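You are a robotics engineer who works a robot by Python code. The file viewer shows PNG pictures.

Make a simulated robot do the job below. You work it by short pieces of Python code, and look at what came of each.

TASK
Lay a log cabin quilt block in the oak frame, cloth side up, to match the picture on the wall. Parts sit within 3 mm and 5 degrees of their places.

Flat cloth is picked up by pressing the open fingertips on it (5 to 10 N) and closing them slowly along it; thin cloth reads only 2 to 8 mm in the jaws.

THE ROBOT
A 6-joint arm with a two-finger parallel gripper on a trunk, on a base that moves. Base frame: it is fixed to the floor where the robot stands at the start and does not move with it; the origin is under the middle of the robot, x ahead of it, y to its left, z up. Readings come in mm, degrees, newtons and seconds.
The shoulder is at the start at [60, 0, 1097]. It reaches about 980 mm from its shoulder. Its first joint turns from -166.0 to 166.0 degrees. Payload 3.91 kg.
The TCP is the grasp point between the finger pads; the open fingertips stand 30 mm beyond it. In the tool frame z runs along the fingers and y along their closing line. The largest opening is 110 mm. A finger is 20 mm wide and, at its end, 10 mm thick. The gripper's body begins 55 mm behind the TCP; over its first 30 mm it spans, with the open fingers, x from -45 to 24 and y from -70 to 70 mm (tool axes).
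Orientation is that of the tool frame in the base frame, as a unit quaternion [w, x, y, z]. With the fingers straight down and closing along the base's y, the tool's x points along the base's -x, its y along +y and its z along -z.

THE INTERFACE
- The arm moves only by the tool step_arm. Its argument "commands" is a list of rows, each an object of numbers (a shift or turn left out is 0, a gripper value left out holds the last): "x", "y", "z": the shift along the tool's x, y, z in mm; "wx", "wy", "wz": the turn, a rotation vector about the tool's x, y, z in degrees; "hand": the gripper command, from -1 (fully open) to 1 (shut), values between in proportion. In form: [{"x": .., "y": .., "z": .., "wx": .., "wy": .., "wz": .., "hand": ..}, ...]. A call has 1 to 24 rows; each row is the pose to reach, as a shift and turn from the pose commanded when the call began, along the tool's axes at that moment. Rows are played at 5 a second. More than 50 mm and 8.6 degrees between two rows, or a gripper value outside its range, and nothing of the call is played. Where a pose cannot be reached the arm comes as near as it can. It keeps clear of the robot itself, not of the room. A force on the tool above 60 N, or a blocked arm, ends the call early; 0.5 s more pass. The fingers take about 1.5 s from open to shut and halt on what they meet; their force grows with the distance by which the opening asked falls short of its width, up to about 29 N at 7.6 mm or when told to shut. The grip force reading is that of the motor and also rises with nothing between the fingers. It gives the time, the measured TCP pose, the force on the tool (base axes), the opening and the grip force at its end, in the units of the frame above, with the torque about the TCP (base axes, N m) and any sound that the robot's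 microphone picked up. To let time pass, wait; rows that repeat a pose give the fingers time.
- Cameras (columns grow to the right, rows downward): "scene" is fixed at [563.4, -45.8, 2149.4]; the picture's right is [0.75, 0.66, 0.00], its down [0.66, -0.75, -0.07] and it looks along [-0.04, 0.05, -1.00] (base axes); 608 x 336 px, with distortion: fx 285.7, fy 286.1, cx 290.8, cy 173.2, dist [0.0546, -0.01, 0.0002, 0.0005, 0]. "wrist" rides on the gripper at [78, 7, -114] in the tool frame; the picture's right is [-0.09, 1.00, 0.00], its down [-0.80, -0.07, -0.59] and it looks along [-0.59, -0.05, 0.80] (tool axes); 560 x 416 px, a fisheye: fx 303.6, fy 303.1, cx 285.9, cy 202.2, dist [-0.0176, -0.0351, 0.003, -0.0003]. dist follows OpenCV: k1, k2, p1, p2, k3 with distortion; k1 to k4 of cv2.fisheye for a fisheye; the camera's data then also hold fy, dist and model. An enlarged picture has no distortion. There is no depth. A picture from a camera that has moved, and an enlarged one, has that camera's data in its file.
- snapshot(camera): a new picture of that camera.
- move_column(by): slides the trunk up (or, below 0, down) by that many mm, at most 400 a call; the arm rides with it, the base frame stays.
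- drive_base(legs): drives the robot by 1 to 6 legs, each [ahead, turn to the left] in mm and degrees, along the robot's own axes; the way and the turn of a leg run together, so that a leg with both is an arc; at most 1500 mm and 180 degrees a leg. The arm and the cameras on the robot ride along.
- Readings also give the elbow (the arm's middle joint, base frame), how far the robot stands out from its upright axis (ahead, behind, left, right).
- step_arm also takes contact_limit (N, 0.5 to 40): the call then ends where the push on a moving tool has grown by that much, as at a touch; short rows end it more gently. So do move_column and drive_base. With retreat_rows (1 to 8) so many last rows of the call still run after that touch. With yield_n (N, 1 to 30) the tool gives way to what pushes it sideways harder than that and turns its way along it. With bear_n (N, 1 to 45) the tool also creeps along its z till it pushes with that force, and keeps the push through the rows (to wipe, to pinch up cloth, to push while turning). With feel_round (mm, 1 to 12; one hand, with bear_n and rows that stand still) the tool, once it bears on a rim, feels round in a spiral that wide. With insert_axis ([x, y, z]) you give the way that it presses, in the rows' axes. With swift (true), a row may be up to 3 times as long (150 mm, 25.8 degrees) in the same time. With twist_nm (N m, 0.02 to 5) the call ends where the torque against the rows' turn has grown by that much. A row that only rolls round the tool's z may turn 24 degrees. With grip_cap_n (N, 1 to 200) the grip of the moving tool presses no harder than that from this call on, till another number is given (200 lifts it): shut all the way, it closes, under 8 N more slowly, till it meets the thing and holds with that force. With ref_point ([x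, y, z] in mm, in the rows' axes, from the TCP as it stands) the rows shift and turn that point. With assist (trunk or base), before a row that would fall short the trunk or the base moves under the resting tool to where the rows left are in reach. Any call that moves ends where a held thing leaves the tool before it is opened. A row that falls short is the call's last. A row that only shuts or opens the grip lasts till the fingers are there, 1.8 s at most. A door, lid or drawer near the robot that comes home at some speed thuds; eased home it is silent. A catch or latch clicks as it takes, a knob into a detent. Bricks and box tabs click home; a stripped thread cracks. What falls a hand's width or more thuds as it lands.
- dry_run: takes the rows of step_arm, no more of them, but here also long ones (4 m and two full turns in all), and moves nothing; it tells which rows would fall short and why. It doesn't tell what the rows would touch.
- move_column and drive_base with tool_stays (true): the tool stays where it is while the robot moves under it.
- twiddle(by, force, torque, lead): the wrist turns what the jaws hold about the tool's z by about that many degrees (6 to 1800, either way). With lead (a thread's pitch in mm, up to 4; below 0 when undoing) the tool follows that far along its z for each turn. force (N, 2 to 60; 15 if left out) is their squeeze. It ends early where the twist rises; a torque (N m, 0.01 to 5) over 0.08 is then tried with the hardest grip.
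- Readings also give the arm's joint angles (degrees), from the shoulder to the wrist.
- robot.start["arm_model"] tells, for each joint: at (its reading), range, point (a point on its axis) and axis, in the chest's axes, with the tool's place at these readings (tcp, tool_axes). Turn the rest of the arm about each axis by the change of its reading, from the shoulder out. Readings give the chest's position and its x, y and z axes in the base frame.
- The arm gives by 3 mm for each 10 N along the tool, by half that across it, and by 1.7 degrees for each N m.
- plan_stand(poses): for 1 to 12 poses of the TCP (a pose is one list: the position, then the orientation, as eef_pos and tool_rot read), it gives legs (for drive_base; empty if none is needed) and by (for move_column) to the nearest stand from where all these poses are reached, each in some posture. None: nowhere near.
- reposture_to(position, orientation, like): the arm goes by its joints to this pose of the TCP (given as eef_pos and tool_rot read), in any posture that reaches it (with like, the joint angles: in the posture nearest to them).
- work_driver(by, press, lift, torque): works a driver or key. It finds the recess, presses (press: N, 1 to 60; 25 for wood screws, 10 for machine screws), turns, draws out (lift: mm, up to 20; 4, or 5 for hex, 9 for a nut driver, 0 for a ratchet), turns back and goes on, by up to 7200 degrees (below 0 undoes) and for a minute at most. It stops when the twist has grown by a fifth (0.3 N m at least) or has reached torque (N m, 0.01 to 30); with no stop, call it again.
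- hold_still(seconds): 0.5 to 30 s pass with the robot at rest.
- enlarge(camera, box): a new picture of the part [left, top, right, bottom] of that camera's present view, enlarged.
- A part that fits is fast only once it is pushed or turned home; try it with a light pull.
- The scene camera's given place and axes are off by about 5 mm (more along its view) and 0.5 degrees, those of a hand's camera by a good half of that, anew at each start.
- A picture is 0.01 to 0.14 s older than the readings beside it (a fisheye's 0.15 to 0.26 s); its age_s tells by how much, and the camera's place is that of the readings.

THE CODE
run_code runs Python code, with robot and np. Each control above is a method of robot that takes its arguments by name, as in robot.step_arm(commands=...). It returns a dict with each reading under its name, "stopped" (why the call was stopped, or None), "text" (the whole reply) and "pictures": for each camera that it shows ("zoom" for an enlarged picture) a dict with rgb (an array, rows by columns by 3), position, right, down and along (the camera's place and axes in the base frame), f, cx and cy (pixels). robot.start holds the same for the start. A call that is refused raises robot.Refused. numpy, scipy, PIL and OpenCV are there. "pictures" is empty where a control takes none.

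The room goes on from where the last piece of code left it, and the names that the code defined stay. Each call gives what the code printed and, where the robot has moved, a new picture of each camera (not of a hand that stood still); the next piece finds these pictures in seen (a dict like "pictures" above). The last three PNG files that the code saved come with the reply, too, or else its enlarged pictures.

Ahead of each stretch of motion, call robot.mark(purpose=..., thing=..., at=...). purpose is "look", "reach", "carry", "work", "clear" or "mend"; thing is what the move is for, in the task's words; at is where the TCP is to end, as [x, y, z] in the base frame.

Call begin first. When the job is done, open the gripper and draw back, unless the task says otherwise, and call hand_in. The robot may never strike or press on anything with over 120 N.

Request:
begin()

```text
The code runs in /workdir/runs/start0.
time_s: 0.0
eef_pos: [358.3, -322.3, 1097.9]
tool_rot: [0.0, 0.0, 1.0, 0.0]
contact_force: [0.3, -0.5, 0.1]
torque: [0.01, 0.01, -0.01]
finger_gap: 109.9
grip_force: 0.1
joint angles: [47.2, 11.0, 0.0, 113.7, 0.0, 55.3, -47.2]
elbow: [134.6, -80.8, 1482.6]
trunk travel left (down, up): [-522.0, 88.0]
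robot x, y, heading: [0.2, 2.0, -0.0]
stands out: [417.0, 260.0, 263.0, 392.0]
chest position: [-0.6, 0.2, 1096.2]
chest axes: [[1.0, 0.0, -0.0001], [0.0, 1.0, 0.0], [0.0001, 0.0, 1.0]]
at 0 s; pictures: scene, wrist
```

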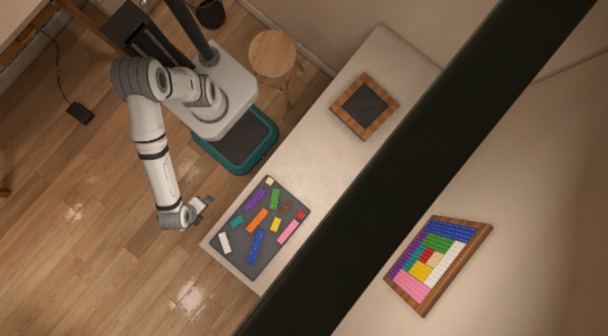

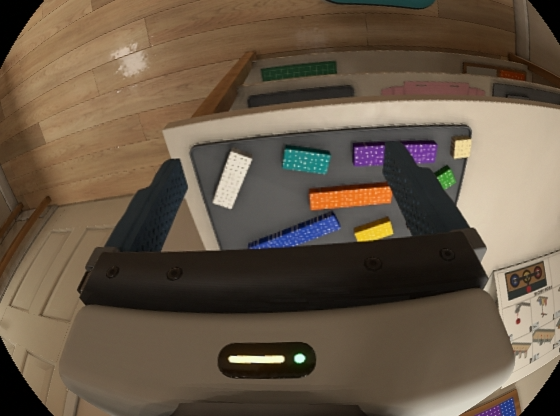

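```python
from PIL import Image
import cv2
print(robot.start.keys())
print(robot.start['arm_model'])
for k,v in robot.start['pictures'].items():
    print(k,{a:b for a,b in v.items() if a!='rgb'})
z=robot.enlarge(camera='scene',box=[375,205,505,325])
print(z['text'])
zp=z['pictures']['zoom'];print({a:b for a,b in zp.items() if a!='rgb'}, zp['rgb'].shape)
Z_pic=zp
Image.fromarray(zp['rgb']).save('pic.png')
z=robot.enlarge(camera='scene',box=[200,168,320,288]); Z_tray=z['pictures']['zoom']
Image.fromarray(Z_tray['rgb']).save('tray.png')
z=robot.enlarge(camera='scene',box=[320,62,410,152]); Z_frame=z['pictures']['zoom']
Image.fromarray(Z_frame['rgb']).save('frame.png')
```

```text
dict_keys(['stopped', 'text', 'time_s', 'eef_pos', 'tool_rot', 'contact_force', 'torque', 'finger_gap', 'grip_force', 'joint angles', 'elbow', 'trunk travel left (down, up)', 'robot x, y, heading', 'stands out', 'chest position', 'chest axes', 'pictures', 'arm_model'])
{'at': [47.15, 11.01, 0.0, 113.7, 0.0, 55.29, -47.15], 'range': [[-164.0, 164.0], [-84.0, 118.0], [0.0, 0.0], [2.0, 147.0], [-164.0, 164.0], [-115.0, 115.0], [-172.0, 172.0]], 'point': [[59.9, 0.0, -159.8], [59.9, 0.0, 0.2], [75.5, -16.8, 117.9], [137.1, -83.2, 385.6], [217.9, -170.3, 349.2], [358.6, -322.0, 206.0], [358.6, -322.0, 136.0]], 'axis': [[0.0001, 0.0, -1.0], [0.7332, 0.68, 0.0], [0.0, 0.0, 0.0], [0.7332, 0.68, 0.0], [0.5591, -0.6027, -0.5694], [0.7332, 0.6801, 0.0], [0.0001, -0.0001, -1.0]], 'slides': [False, False, False, False, False, False, False], 'tcp': [358.6, -322.0, 1.0], 'tool_axes': [[-1.0, 0.0, -0.0001], [0.0, 1.0, -0.0001], [0.0001, -0.0001, -1.0]]}
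scene {'position': array([ 563.4,  -45.8, 2149.4]), 'right': array([0.7522, 0.6589, 0.    ]), 'down': array([ 0.6574, -0.7506, -0.0666]), 'along': array([-0.0439,  0.0501, -0.9978]), 'f': 285.7, 'cx': 290.8, 'cy': 173.2, 'fy': 286.1, 'dist': array([ 0.0546, -0.01  ,  0.0002,  0.0005,  0.    ]), 'model': 'radial', 'age_s': 0.029}
wrist {'position': array([ 280.8, -315.4, 1210.9]), 'right': array([0.0878, 0.9961, 0.0011]), 'down': array([ 0.8009, -0.0711,  0.5946]), 'along': array([ 0.5924, -0.0513, -0.804 ]), 'f': 303.6, 'cx': 285.9, 'cy': 202.2, 'fy': 303.1, 'dist': array([-0.0176, -0.0351,  0.003 , -0.0003]), 'model': 'fisheye', 'age_s': 0.174}
2.82 times; it has an f, cx and cy of its own
{'position': array([ 563.4,  -45.8, 2149.4]), 'right': array([0.7522, 0.6589, 0.    ]), 'down': array([ 0.6574, -0.7506, -0.0666]), 'along': array([-0.0439,  0.0501, -0.9978]), 'f': 806.4, 'cx': -106.7, 'cy': -87.3, 'age_s': 0.029} (333, 608, 3)
at 0 s; pictures: pic.png, tray.png, frame.png
```

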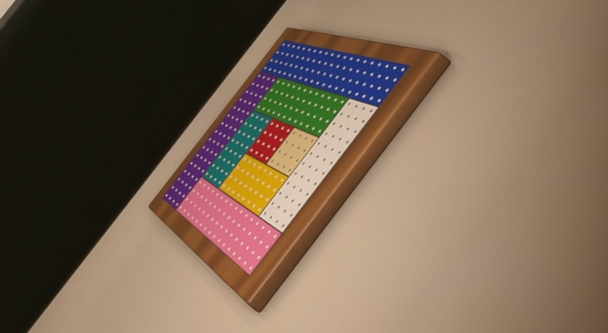

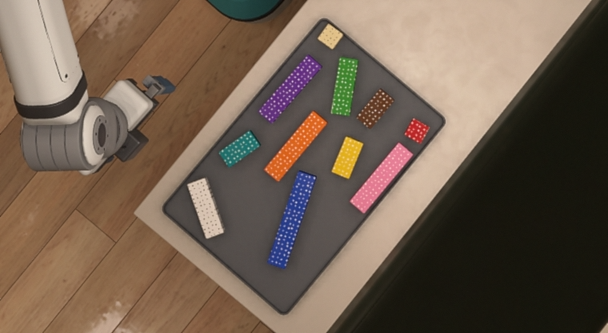

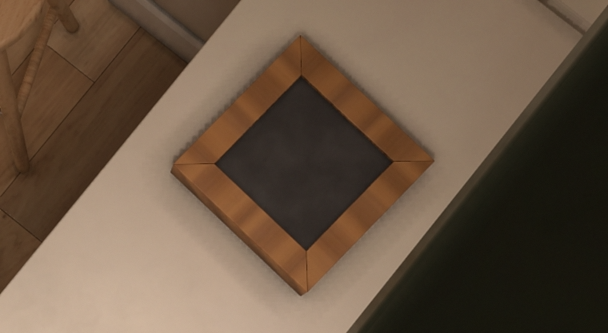

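```python
def zoom(cam,box,name=None,up=1):
    z=robot.enlarge(camera=cam,box=box)
    p=z['pictures']['zoom']
    if name:
        im=Image.fromarray(p['rgb'])
        if up!=1: im=im.resize((im.width*up,im.height*up),Image.LANCZOS)
        im.save(name)
    print(z['text'],p['rgb'].shape,p['f'],p['cx'],p['cy'])
    return p
Zp2=zoom('scene',[395,225,480,305],'pic2.png',2)
Zt1=zoom('scene',[215,172,315,228],'t1.png',2)
Zt2=zoom('scene',[205,215,305,271],'t2.png',2)
```

```text
4.22 times; it has an f, cx and cy of its own (333, 608, 3) 1207.0 -302.7 -213.5
5.96 times; it has an f, cx and cy of its own (333, 608, 3) 1703.7 456.9 7.2
6.00 times; it has an f, cx and cy of its own (333, 608, 3) 1713.8 517.3 -249.1
at 0 s; pictures: pic2.png, t1.png, t2.png
```

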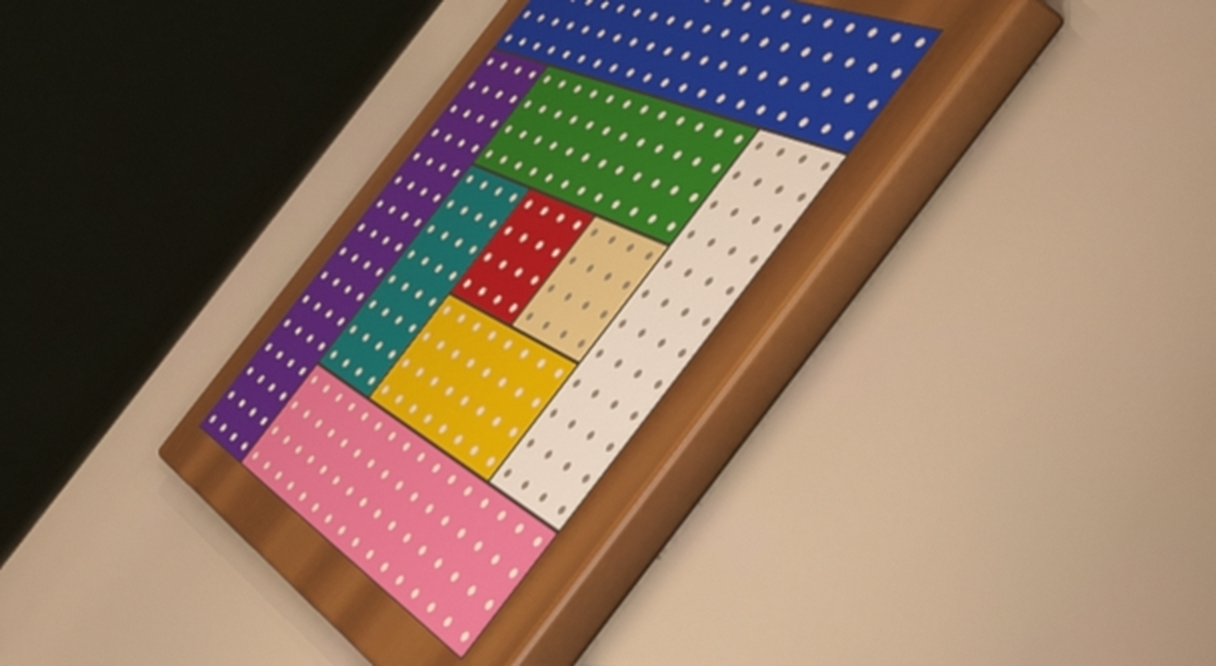

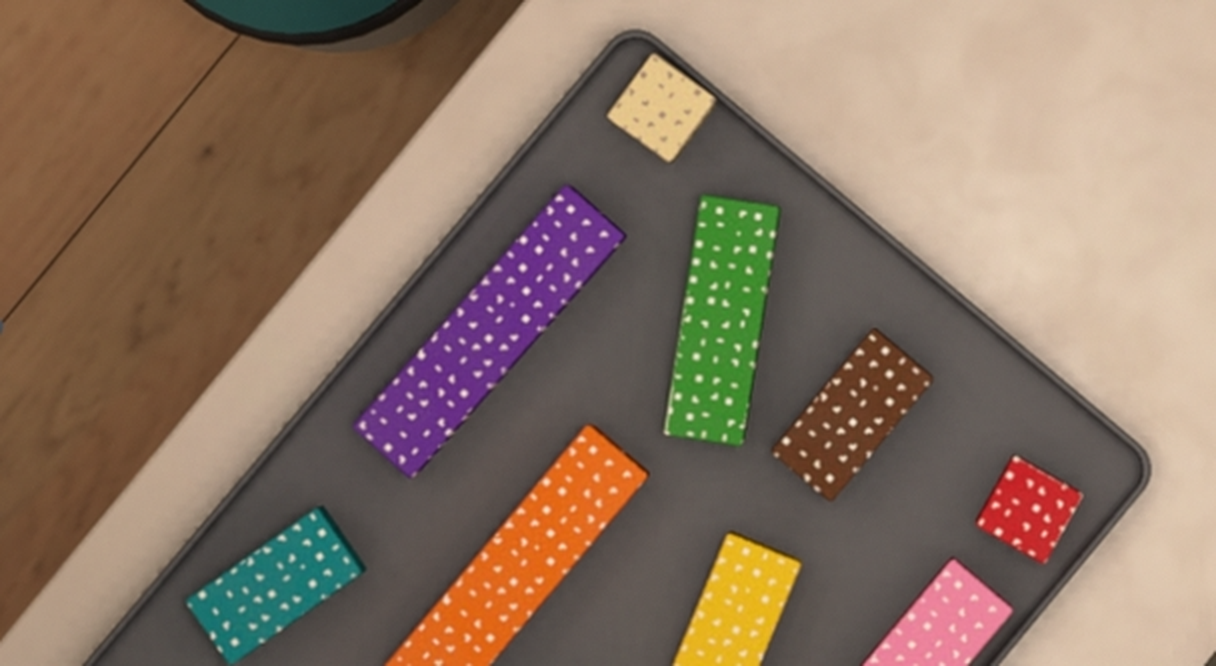

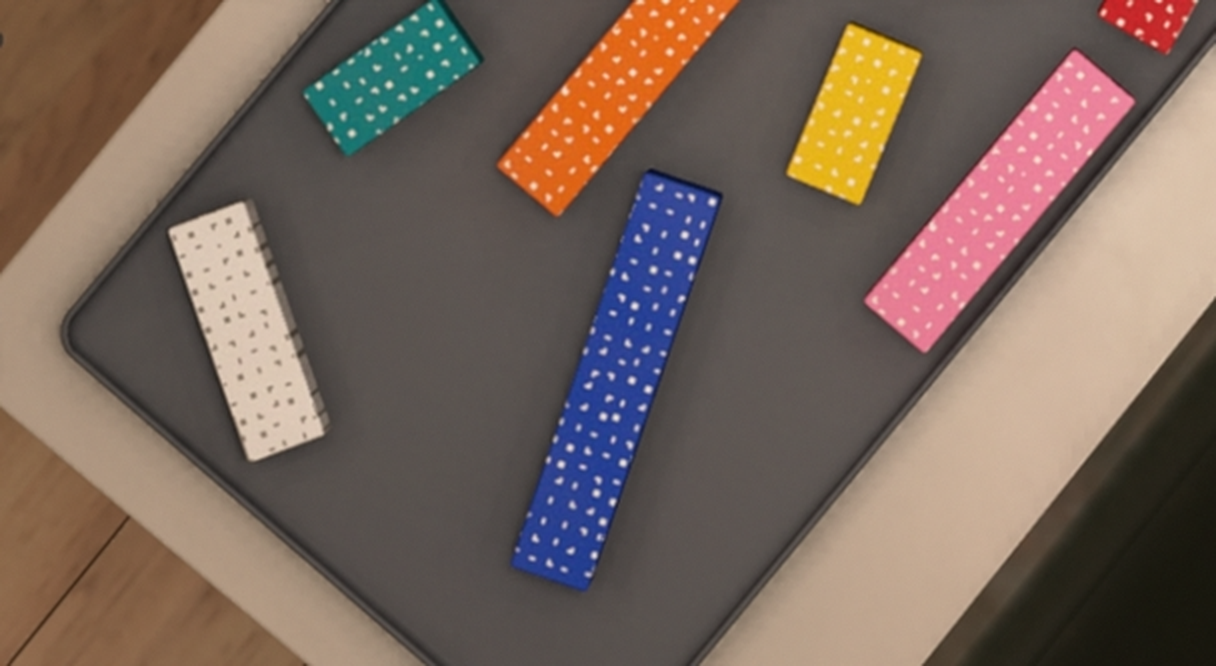

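```python
Zw1=zoom('wrist',[190,125,340,236],'w1.png',2)
Zw2=zoom('wrist',[330,125,480,245],'w2.png',2)
Zw3=zoom('wrist',[460,245,560,416],'w3.png',2)
```

```text
3.54 times; it has an f, cx and cy of its own (560, 560, 3) 1075.9 361.3 363.0
2.90 times; it has an f, cx and cy of its own (560, 560, 3) 880.8 -129.3 342.6
0.93 times; it has an f, cx and cy of its own (560, 560, 3) 282.6 -46.2 -46.2
at 0 s; pictures: w1.png, w2.png, w3.png
```

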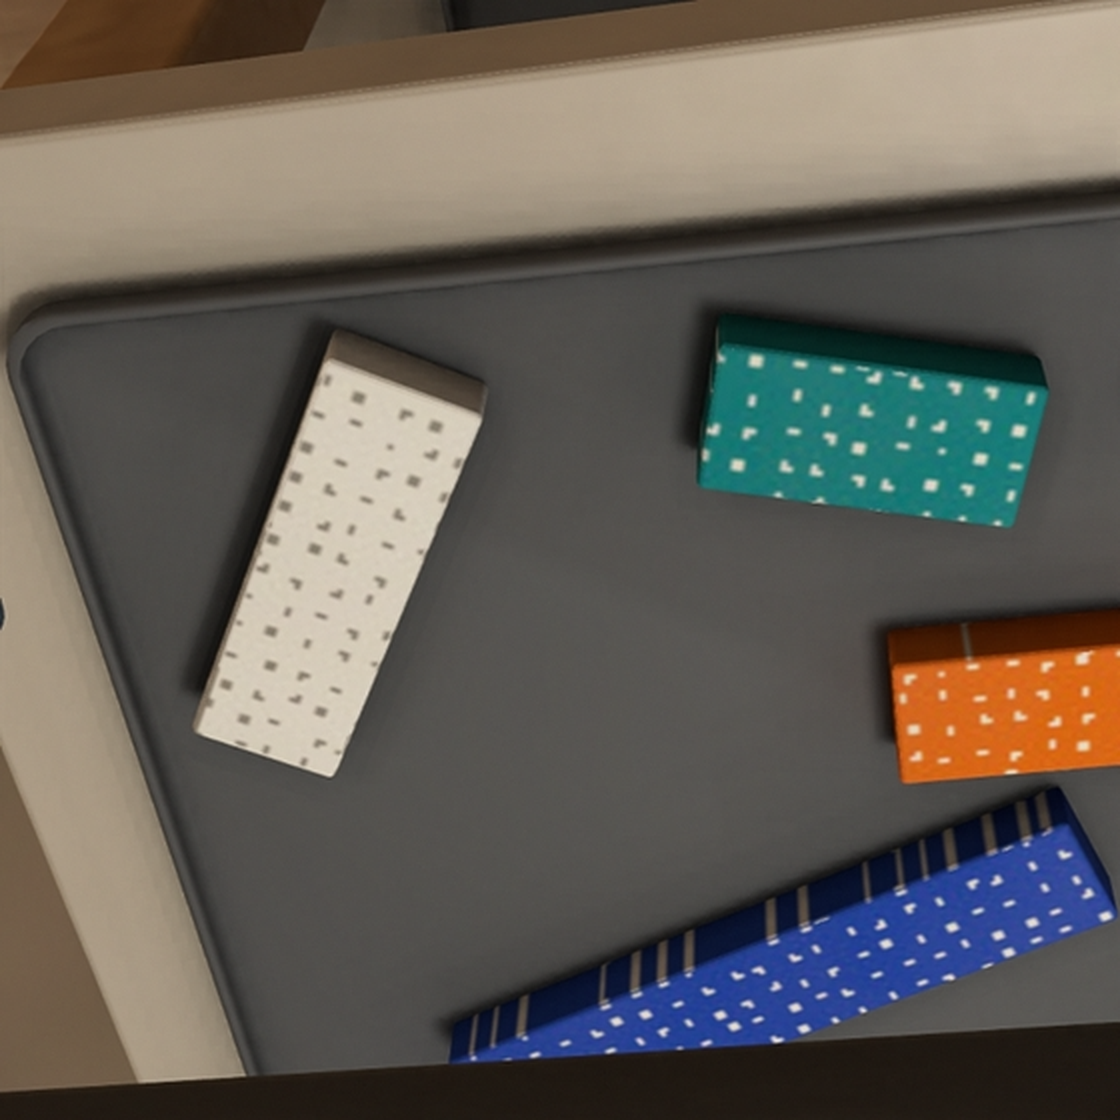

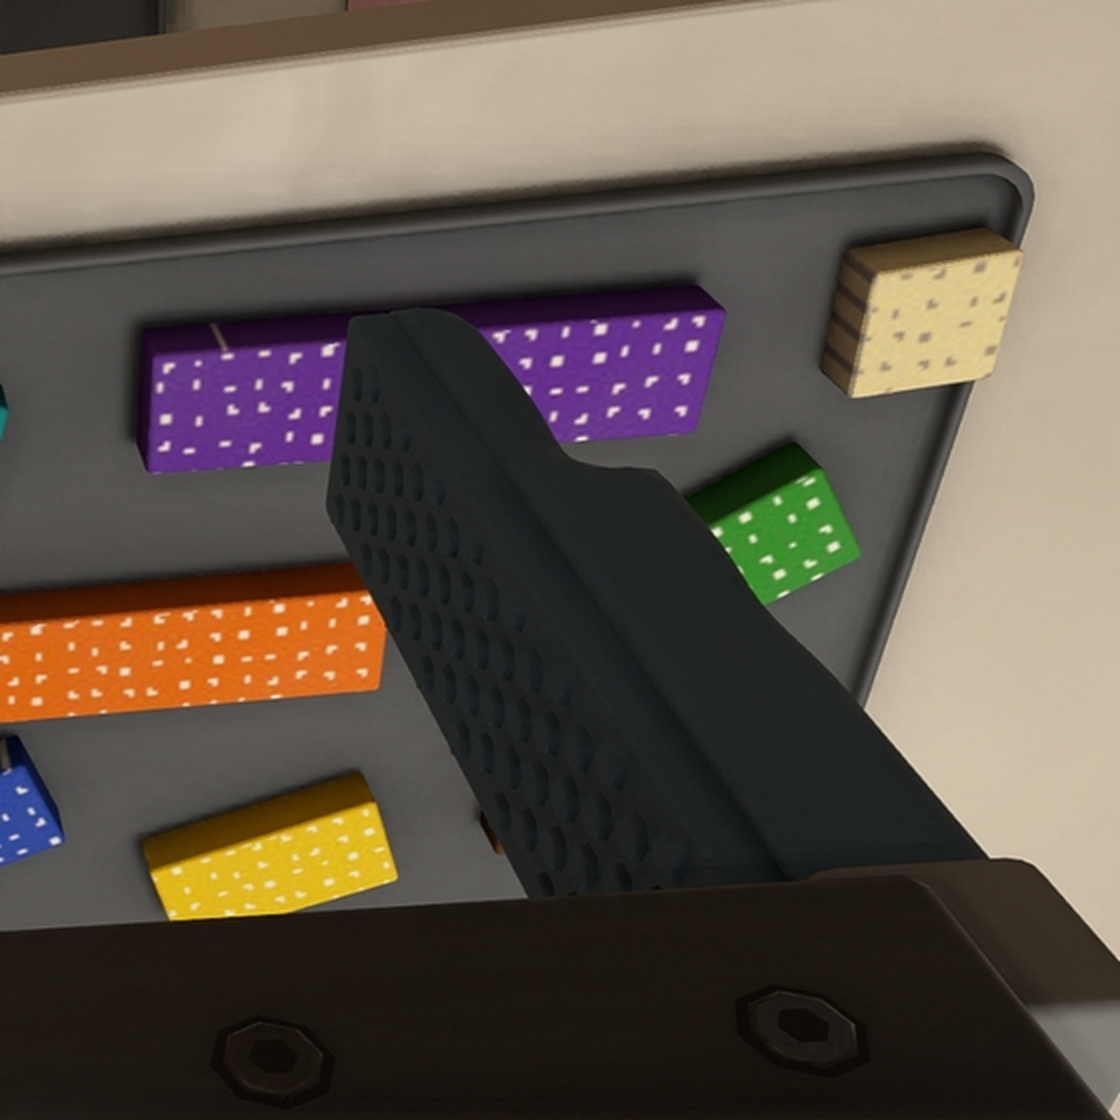

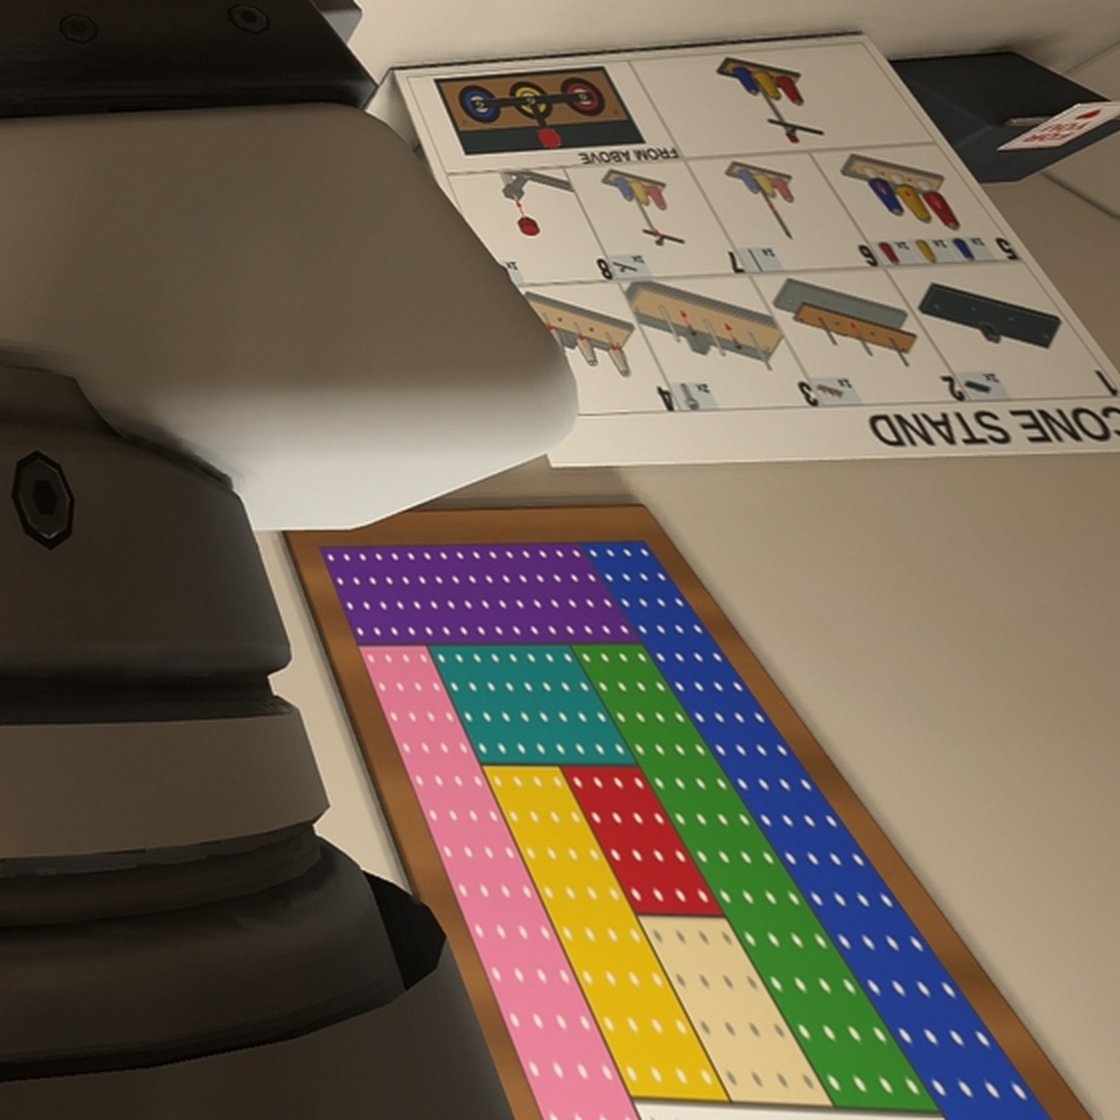

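```python
def ray(p,u,v,up=1):
    u=(u+0.5)/up-0.5; v=(v+0.5)/up-0.5
    x=(u-p['cx'])/p['f']; y=(v-p['cy'])/p.get('fy',p['f'])
    if p.get('model')=='fisheye':
        K=np.array([[p['f'],0,p['cx']],[0,p['fy'],p['cy']],[0,0,1]])
        x,y=cv2.fisheye.undistortPoints(np.array([[[u,v]]],float),K,np.array(p['dist'],float))[0,0]
    elif p.get('model')=='radial':
        K=np.array([[p['f'],0,p['cx']],[0,p['fy'],p['cy']],[0,0,1]])
        x,y=cv2.undistortPoints(np.array([[[u,v]]],float),K,np.array(p['dist'],float))[0,0]
    d=np.array(p['along'])+x*np.array(p['right'])+y*np.array(p['down'])
    return np.array(p['position'],float),d/np.linalg.norm(d)
def tri(rays):
    A=np.zeros((3,3));b=np.zeros(3)
    for o,d in rays:
        M=np.eye(3)-np.outer(d,d);A+=M;b+=M@o
    X=np.linalg.solve(A,b)
    return X,[np.linalg.norm(np.cross(X-o,d)) for o,d in rays]
def onz(r,z):
    o,d=r; return o+d*(z-o[2])/d[2]
np.set_printoptions(precision=1,suppress=True)
pairs=[('tan',Zt1,(607,117),Zw2,(876,273)),('tan',Zt1,(653,53),Zw2,(1022,251)),('tan',Zt1,(716,99),Zw2,(990,376)),('tan',Zt1,(669,162),Zw2,(851,398)),
('white',Zt2,(167,229),Zw1,(326,358)),('white',Zt2,(244,202),Zw1,(481,414)),('white',Zt2,(325,434),Zw1,(333,777)),('white',Zt2,(249,462),Zw1,(196,733)),
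('teal',Zt2,(304,96),Zw1,(718,342)),('teal',Zt1,(316,510),Zw1,(1047,388)),('teal',Zt1,(361,571),Zw1,(1013,527)),('teal',Zt2,(346,155),Zw1,(699,484)),
('purple',Zt1,(354,428),Zw2,(154,354)),('purple',Zt1,(566,187),Zw2,(725,309)),('purple',Zt1,(625,238),Zw2,(696,431)),('purple',Zt1,(412,479),Zw2,(147,473))]
for n,a,pa,b,pb in pairs:
    X,e=tri([ray(a,*pa,2),ray(b,*pb,2)]);print(n,X,np.round(e,1))
```

```text
tan [448.  -89.2 863.6] [3.9 3.9]
tan [445.4 -59.8 863.1] [4.3 4.3]
tan [474.6 -57.2 863.3] [4.1 4.1]
tan [476.8 -86.7 864.6] [3.9 3.9]
white [ 443.7 -395.9  874. ] [2.3 2.3]
white [ 458.3 -371.2  870.5] [2.7 2.7]
white [ 536.9 -413.7  870.4] [2.2 2.2]
white [ 522.6 -438.5  872.1] [1.6 1.6]
teal [ 449.2 -328.3  867.6] [2.6 2.6]
teal [ 462.4 -270.7  868.3] [3.1 3.1]
teal [ 490.1 -276.7  869.1] [3.4 3.4]
teal [ 475.5 -333.8  870.6] [2.9 2.9]
purple [ 453.  -239.1  866. ] [3.4 3.4]
purple [ 453.5 -119.1  864. ] [3.6 3.6]
purple [ 482.7 -118.7  864.4] [3.4 3.4]
purple [ 481.9 -239.1  866.4] [3.5 3.5]
at 0 s; pictures: none, as the robot has not moved
```

```python
Zf2=zoom('scene',[315,79,415,135],'f2.png',2)
Zf3=zoom('scene',[315,100,415,156],'f3.png',2)
for pt in [(301,75),(394,162),(307,251),(215,163),(301,35),(434,160),(304,292),(173,164)]:
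    print(pt,onz(ray(Z_frame,*pt),860))
S0=robot.start['pictures']['scene']
Image.fromarray(S0['rgb']).resize((1824,1008),Image.LANCZOS).save('s0.png')
```

```text
5.97 times; it has an f, cx and cy of its own (333, 608, 3) 1706.2 -134.6 558.1
5.96 times; it has an f, cx and cy of its own (333, 608, 3) 1703.7 -134.4 434.1
(301, 75) [484.6 553.8 860. ]
(394, 162) [641.5 545.5 860. ]
(307, 251) [632.6 390.3 860. ]
(215, 163) [476.6 399.4 860. ]
(301, 35) [451.7 592.6 860. ]
(434, 160) [676.9 579.9 860. ]
(304, 292) [662.5 349.2 860. ]
(173, 164) [438.5 364.4 860. ]
at 0 s; pictures: f2.png, f3.png, s0.png
```

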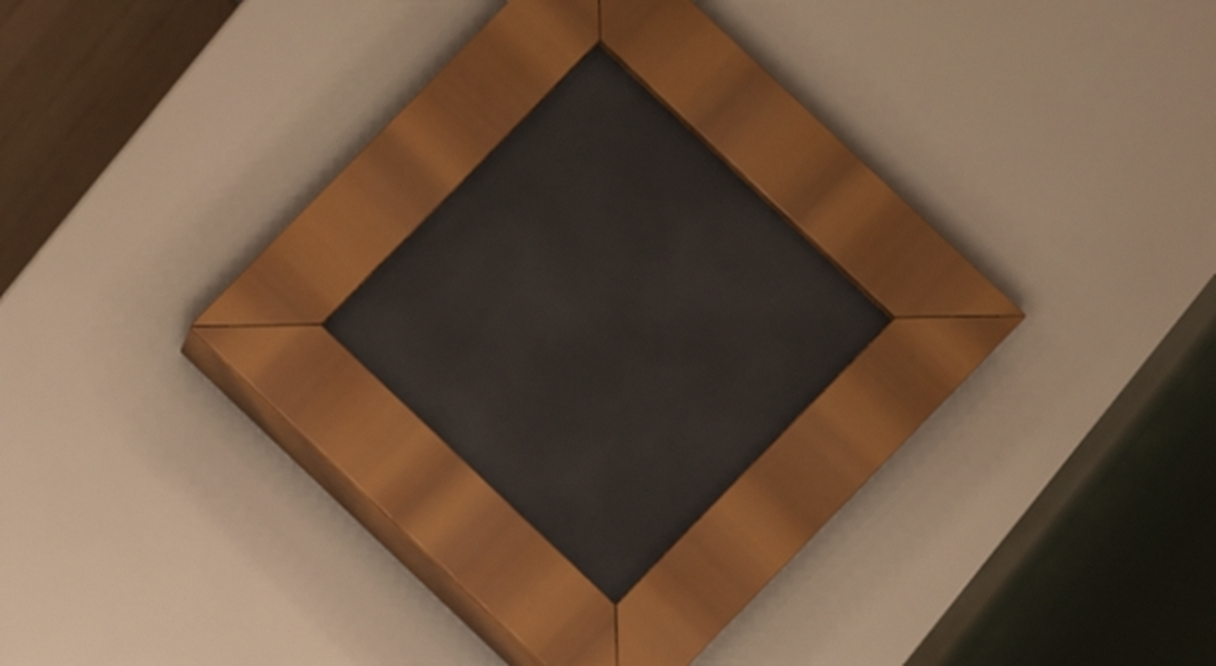

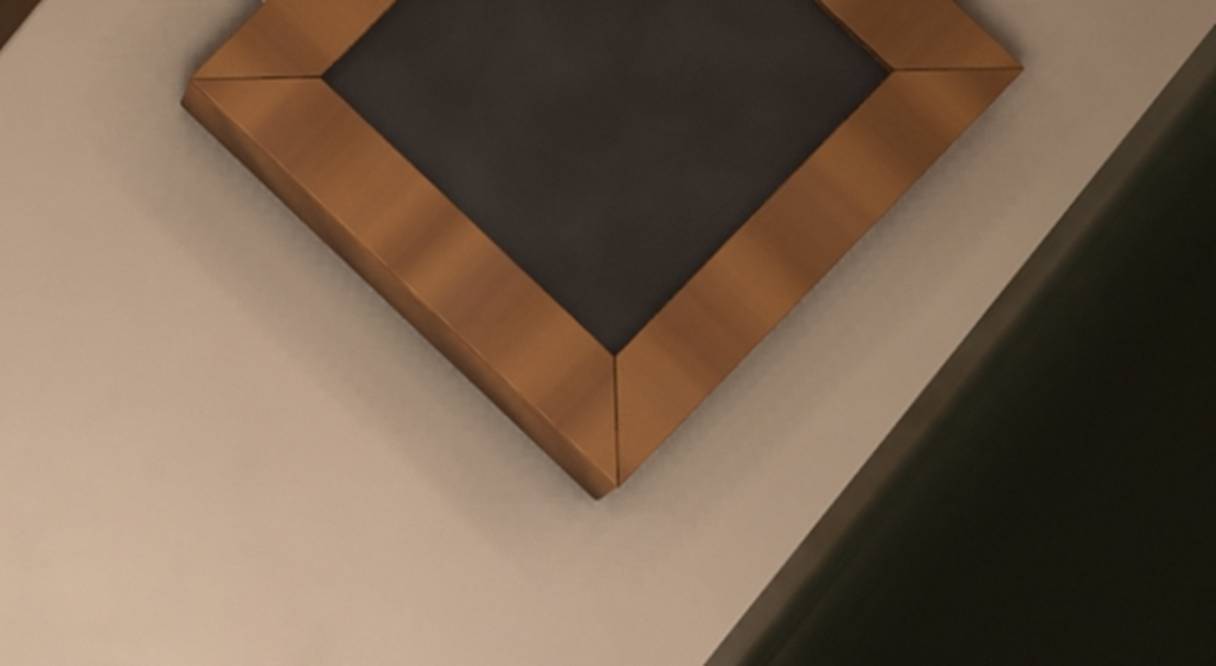

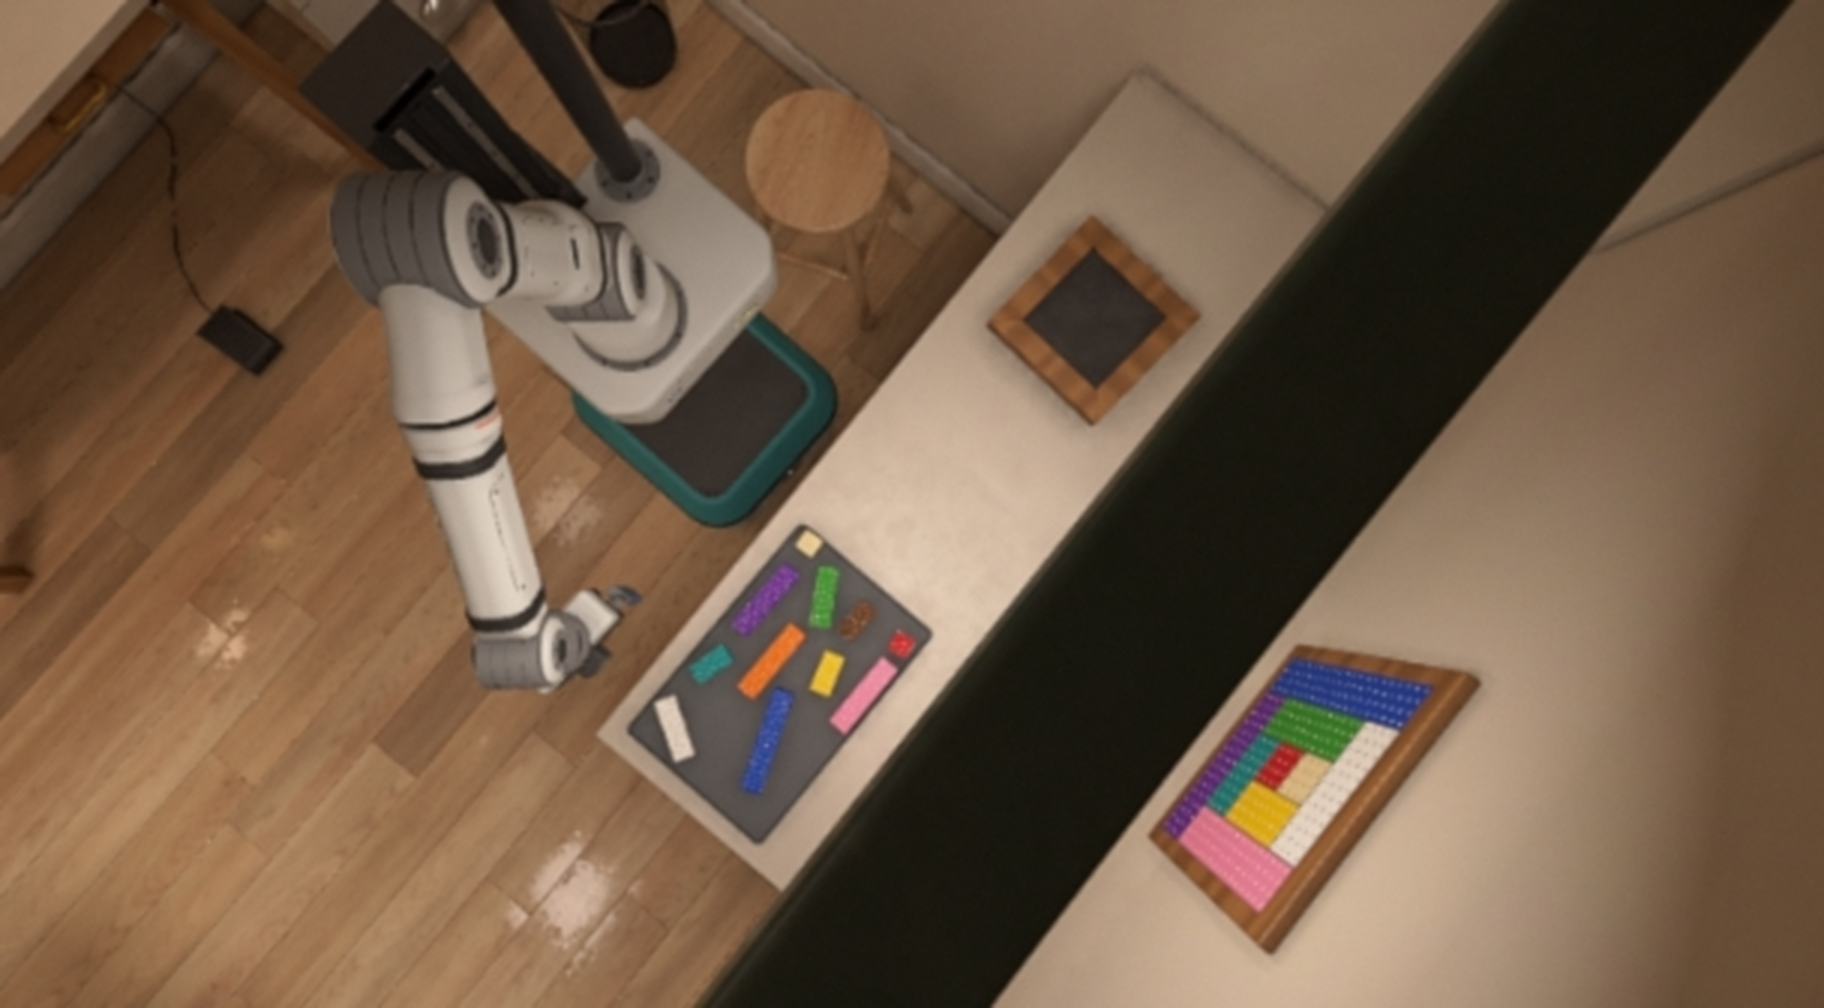

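```python
from scipy.spatial.transform import Rotation as Rot
from scipy.optimize import least_squares
from scipy.ndimage import map_coordinates, gaussian_filter1d
def proj(p,X):
    X=np.atleast_2d(X)-np.array(p['position'])
    x=X@p['right'];y=X@p['down'];z=X@p['along']
    if p.get('model')=='fisheye':
        r=np.hypot(x,y);th=np.arctan2(r,z);k=p['dist']
        td=th*(1+k[0]*th**2+k[1]*th**4+k[2]*th**6+k[3]*th**8)
        return np.c_[p['cx']+p['f']*td*x/np.maximum(r,1e-9),p['cy']+p['fy']*td*y/np.maximum(r,1e-9)]
    x=x/z;y=y/z
    if p.get('model')=='radial':
        k1,k2,p1,p2,k3=p['dist'];r2=x*x+y*y;s=1+k1*r2+k2*r2**2+k3*r2**3
        x,y=x*s+2*p1*x*y+p2*(r2+2*x*x),y*s+p1*(r2+2*y*y)+2*p2*x*y
    return np.c_[p['cx']+p['f']*x,p['cy']+p.get('fy',p['f'])*y]
def rect(cx,cy,yaw,L,W,z):
    c,s=np.cos(np.radians(yaw)),np.sin(np.radians(yaw))
    a=np.array([c,s,0]);b=np.array([-s,c,0]);C=np.array([cx,cy,z])
    return np.array([C-a*L/2-b*W/2,C+a*L/2-b*W/2,C+a*L/2+b*W/2,C-a*L/2+b*W/2])
def sample(p,uv):
    im=p['rgb'].astype(float)
    return np.stack([map_coordinates(im[...,c],[uv[...,1],uv[...,0]],order=1,mode='constant',cval=np.nan) for c in range(3)],-1)
def edge_pts(p,A,B,n,rng=2.5,nseg=4,trim=2.0,step=0.05,sig=0.25):
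    # A,B 3D ends; n outward unit vector (3D). returns list of (point3D, strength) using median profiles per segment
    L=np.linalg.norm(B-A);d=(B-A)/L
    out=[];ts=np.linspace(trim,L-trim,nseg+1);s=np.arange(-rng-1,rng+1+1e-6,step)
    for t0,t1 in zip(ts[:-1],ts[1:]):
        t=np.linspace(t0,t1,25)
        P=A+t[:,None,None]*d+s[None,:,None]*n
        uv=proj(p,P.reshape(-1,3)).reshape(len(t),len(s),2)
        v=sample(p,uv)
        if np.isnan(v).any(): continue
        prof=np.median(v,0)
        g=np.linalg.norm(gaussian_filter1d(prof,sig/step,axis=0,order=1),axis=1)/step
        m=np.abs(s)<=rng
        i=np.argmax(g*m)
        out.append((A+d*(t0+t1)/2+n*s[i],g[i]))
    return out
def fit_rect(ps,r0,rng=2.5,iters=3,fixLW=False,sides=(0,1,2,3),verbose=False,sig=0.3):
    r=list(r0)
    for it in range(iters):
        C=rect(*r);obs=[]
        for k in sides:
            A,B=C[k],C[(k+1)%4];d=(B-A)/np.linalg.norm(B-A);n=np.array([d[1],-d[0],0])
            for p in ps:
                for P,g in edge_pts(p,A,B,n,rng=rng if it==0 else min(rng,1.5),nseg=max(3,int(np.linalg.norm(B-A)/12)),sig=sig):
                    obs.append((k,P))
        def res(q):
            rr=[q[0],q[1],q[2]]+([r[3],r[4]] if fixLW else [q[3],q[4]])+[r[5]]
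            C=rect(*rr);o=[]
            for k,P in obs:
                A,B=C[k],C[(k+1)%4];d=(B-A)/np.linalg.norm(B-A);n=np.array([d[1],-d[0],0])
                o.append((P-A)@n)
            return np.array(o)
        s=least_squares(res,r[:3] if fixLW else r[:5],loss='soft_l1',f_scale=0.15)
        r[:len(s.x)]=s.x
    if verbose: print([(k,round(e,2)) for (k,_),e in zip(obs,s.fun)])
    return r,np.median(np.abs(s.fun)),len(obs)
def from_corners(p,pts,z,up=2):
    P=np.array([onz(ray(p,*q,up),z) for q in pts]);c=P.mean(0)
    e1=(P[1]-P[0]+P[2]-P[3])/2;e2=(P[3]-P[0]+P[2]-P[1])/2
    if np.linalg.norm(e1)<np.linalg.norm(e2): e1,e2=e2,e1
    yaw=(np.degrees(np.arctan2(e1[1],e1[0]))+90)%180-90
    return [c[0],c[1],yaw,np.linalg.norm(e1),np.linalg.norm(e2),z]
cor={'tan':(Zt1,[(607,117),(653,53),(716,99),(669,162)]),'purple':(Zt1,[(354,428),(566,187),(625,238),(412,479)]),
'green':(Zt1,[(701,197),(779,207),(743,445),(665,434)]),'brown':(Zt1,[(872,331),(932,380),(832,502),(772,455)]),
'red':(Zt1,[(1015,456),(1083,495),(1045,563),(976,524)]),'teal':(Zt2,[(304,96),(432,0),(478,62),(346,155)]),
'white':(Zt2,[(167,229),(244,202),(325,434),(249,462)]),'blue':(Zt2,[(646,175),(721,197),(586,591),(512,565)]),
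'yellow':(Zt2,[(848,24),(922,54),(860,205),(786,175)]),'pink':(Zt2,[(1074,49),(1136,101),(925,353),(864,301)])}
np.set_printoptions(precision=2,suppress=True)
SC={}
for n,(p,pts) in cor.items():
    r0=from_corners(p,pts,866)
    r,e,k=fit_rect([Zt1,Zt2],r0,rng=1.2,sig=0.4);SC[n]=r
    print(n,np.array(r),round(e,2),k)
r0=from_corners(Zf2,[(600,41),(893,317),(616,603),(323,324)],866);print(np.array(r0))
r,e,k=fit_rect([Zf2],r0,rng=1.2,sig=0.4);print('frame',np.array(r),e,k);SC['frame']=r
# heights
def drop(p,top,bot,z,up=2):
    P=onz(ray(p,*top,up),z);o,d=ray(p,*bot,up)
    t=((P-o)[:2]@d[:2])/(d[:2]@d[:2]);return z-(o+t*d)[2]
print('white',drop(Zw1,(326,358),(335,327),866),drop(Zw1,(481,414),(487,382),866),'teal',drop(Zw1,(718,342),(720,313),866),'purple',drop(Zw2,(725,309),(703,285),866),'tan',drop(Zw2,(851,398),(822,364),866))
print('frame outer',drop(Zf2,(192,326),(181,350),866),'inner',drop(Zf2,(600,41),(597,48),866))
```

```text
tan [458.14 -70.46 -84.74  29.88  29.82 866.  ] 0.01 12
purple [ 465.03 -175.81   90.11  119.9    29.    866.  ] 0.06 24
green [ 527.9  -115.35  -57.7    89.98   29.45  866.  ] 0.12 20
brown [ 588.65 -109.48  -88.34   61.     29.32  866.  ] 0.15 14
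red [661.58 -92.28  11.44  29.71  29.32 866.  ] 0.09 17
teal [ 467.86 -299.75   76.65   59.8    29.19  866.  ] 0.05 25
white [ 489.77 -404.28  -28.55   90.72   29.59  866.  ] 0.03 20
blue [ 604.27 -327.65  -67.4   151.04   29.09  866.  ] 0.1 30
yellow [ 606.01 -196.7   -71.08   60.17   29.81  866.  ] 0.08 26
pink [ 667.75 -185.03  -88.93  120.86   29.81  866.  ] 0.06 34
[558.11 469.67  86.99 154.77 154.51 866.  ]
frame [558.02 469.48  86.86 156.19 155.66 866.  ] 0.04953344198712181 50
white 12.186253199595967 12.364428050448623 teal 11.603528451234752 purple 11.427009609882134 tan 14.714374174297063
frame outer 31.6707141726788 inner 6.342095542378729
at 0 s; pictures: none, as the robot has not moved
```

```python
def Rq(q): return Rot.from_quat([q[1],q[2],q[3],q[0]]).as_matrix()
st=robot.start
print(st['eef_pos'],st['tool_rot'])
R0=Rq(st['tool_rot']);T0=np.array(st['eef_pos'])
w=st['pictures']['wrist']
with np.printoptions(precision=4):
    print(R0.T@(w['position']-T0),R0.T@w['right'],R0.T@w['down'],R0.T@w['along'])
    print(Zw1['position'],Zw1['right'],Zw1['down'],Zw1['along'])
Fl=zoom('wrist',[125,145,205,225]);Fr=zoom('wrist',[370,130,450,210])
def show(p,pts3,name,up=2,lines=None):
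    im=cv2.resize(np.ascontiguousarray(p['rgb']),None,fx=up,fy=up,interpolation=cv2.INTER_CUBIC)
    im=(255*(im/255.)**0.6).astype(np.uint8)
    if pts3 is not None and len(pts3):
        for u,v in proj(p,np.array(pts3)):
            cv2.circle(im,(int((u+.5)*up),int((v+.5)*up)),3,(255,0,0),1)
    for C in (lines or []):
        for k in range(len(C)):
            P=np.linspace(C[k],C[(k+1)%len(C)],12)
            uv=(proj(p,P)+.5)*up-.5
            cv2.polylines(im,[(uv*16).astype(np.int32)],False,(0,255,255),1,cv2.LINE_AA,4)
    Image.fromarray(im).save(name)
pts=[T0+R0@np.array([x,y,z]) for x in(-10,10) for y in(-55,55,-65,65) for z in (30,25,20)]
show(Fl,pts,'fl.png');show(Fr,pts,'fr.png')
```

```text
[358.3, -322.3, 1097.9] [0.0, 0.0, 1.0, 0.0]
[  77.5    6.9 -113. ] [-0.0878  0.9961 -0.0011] [-0.8009 -0.0711 -0.5946] [-0.5924 -0.0513  0.804 ]
[ 280.8 -315.4 1210.9] [0.0878 0.9961 0.0011] [ 0.8009 -0.0711  0.5946] [ 0.5924 -0.0513 -0.804 ]
5.64 times; it has an f, cx and cy of its own (560, 560, 3) 1712.3 1028.7 391.1
5.48 times; it has an f, cx and cy of its own (560, 560, 3) 1662.4 -474.1 483.3
at 0 s; pictures: fl.png, fr.png
```

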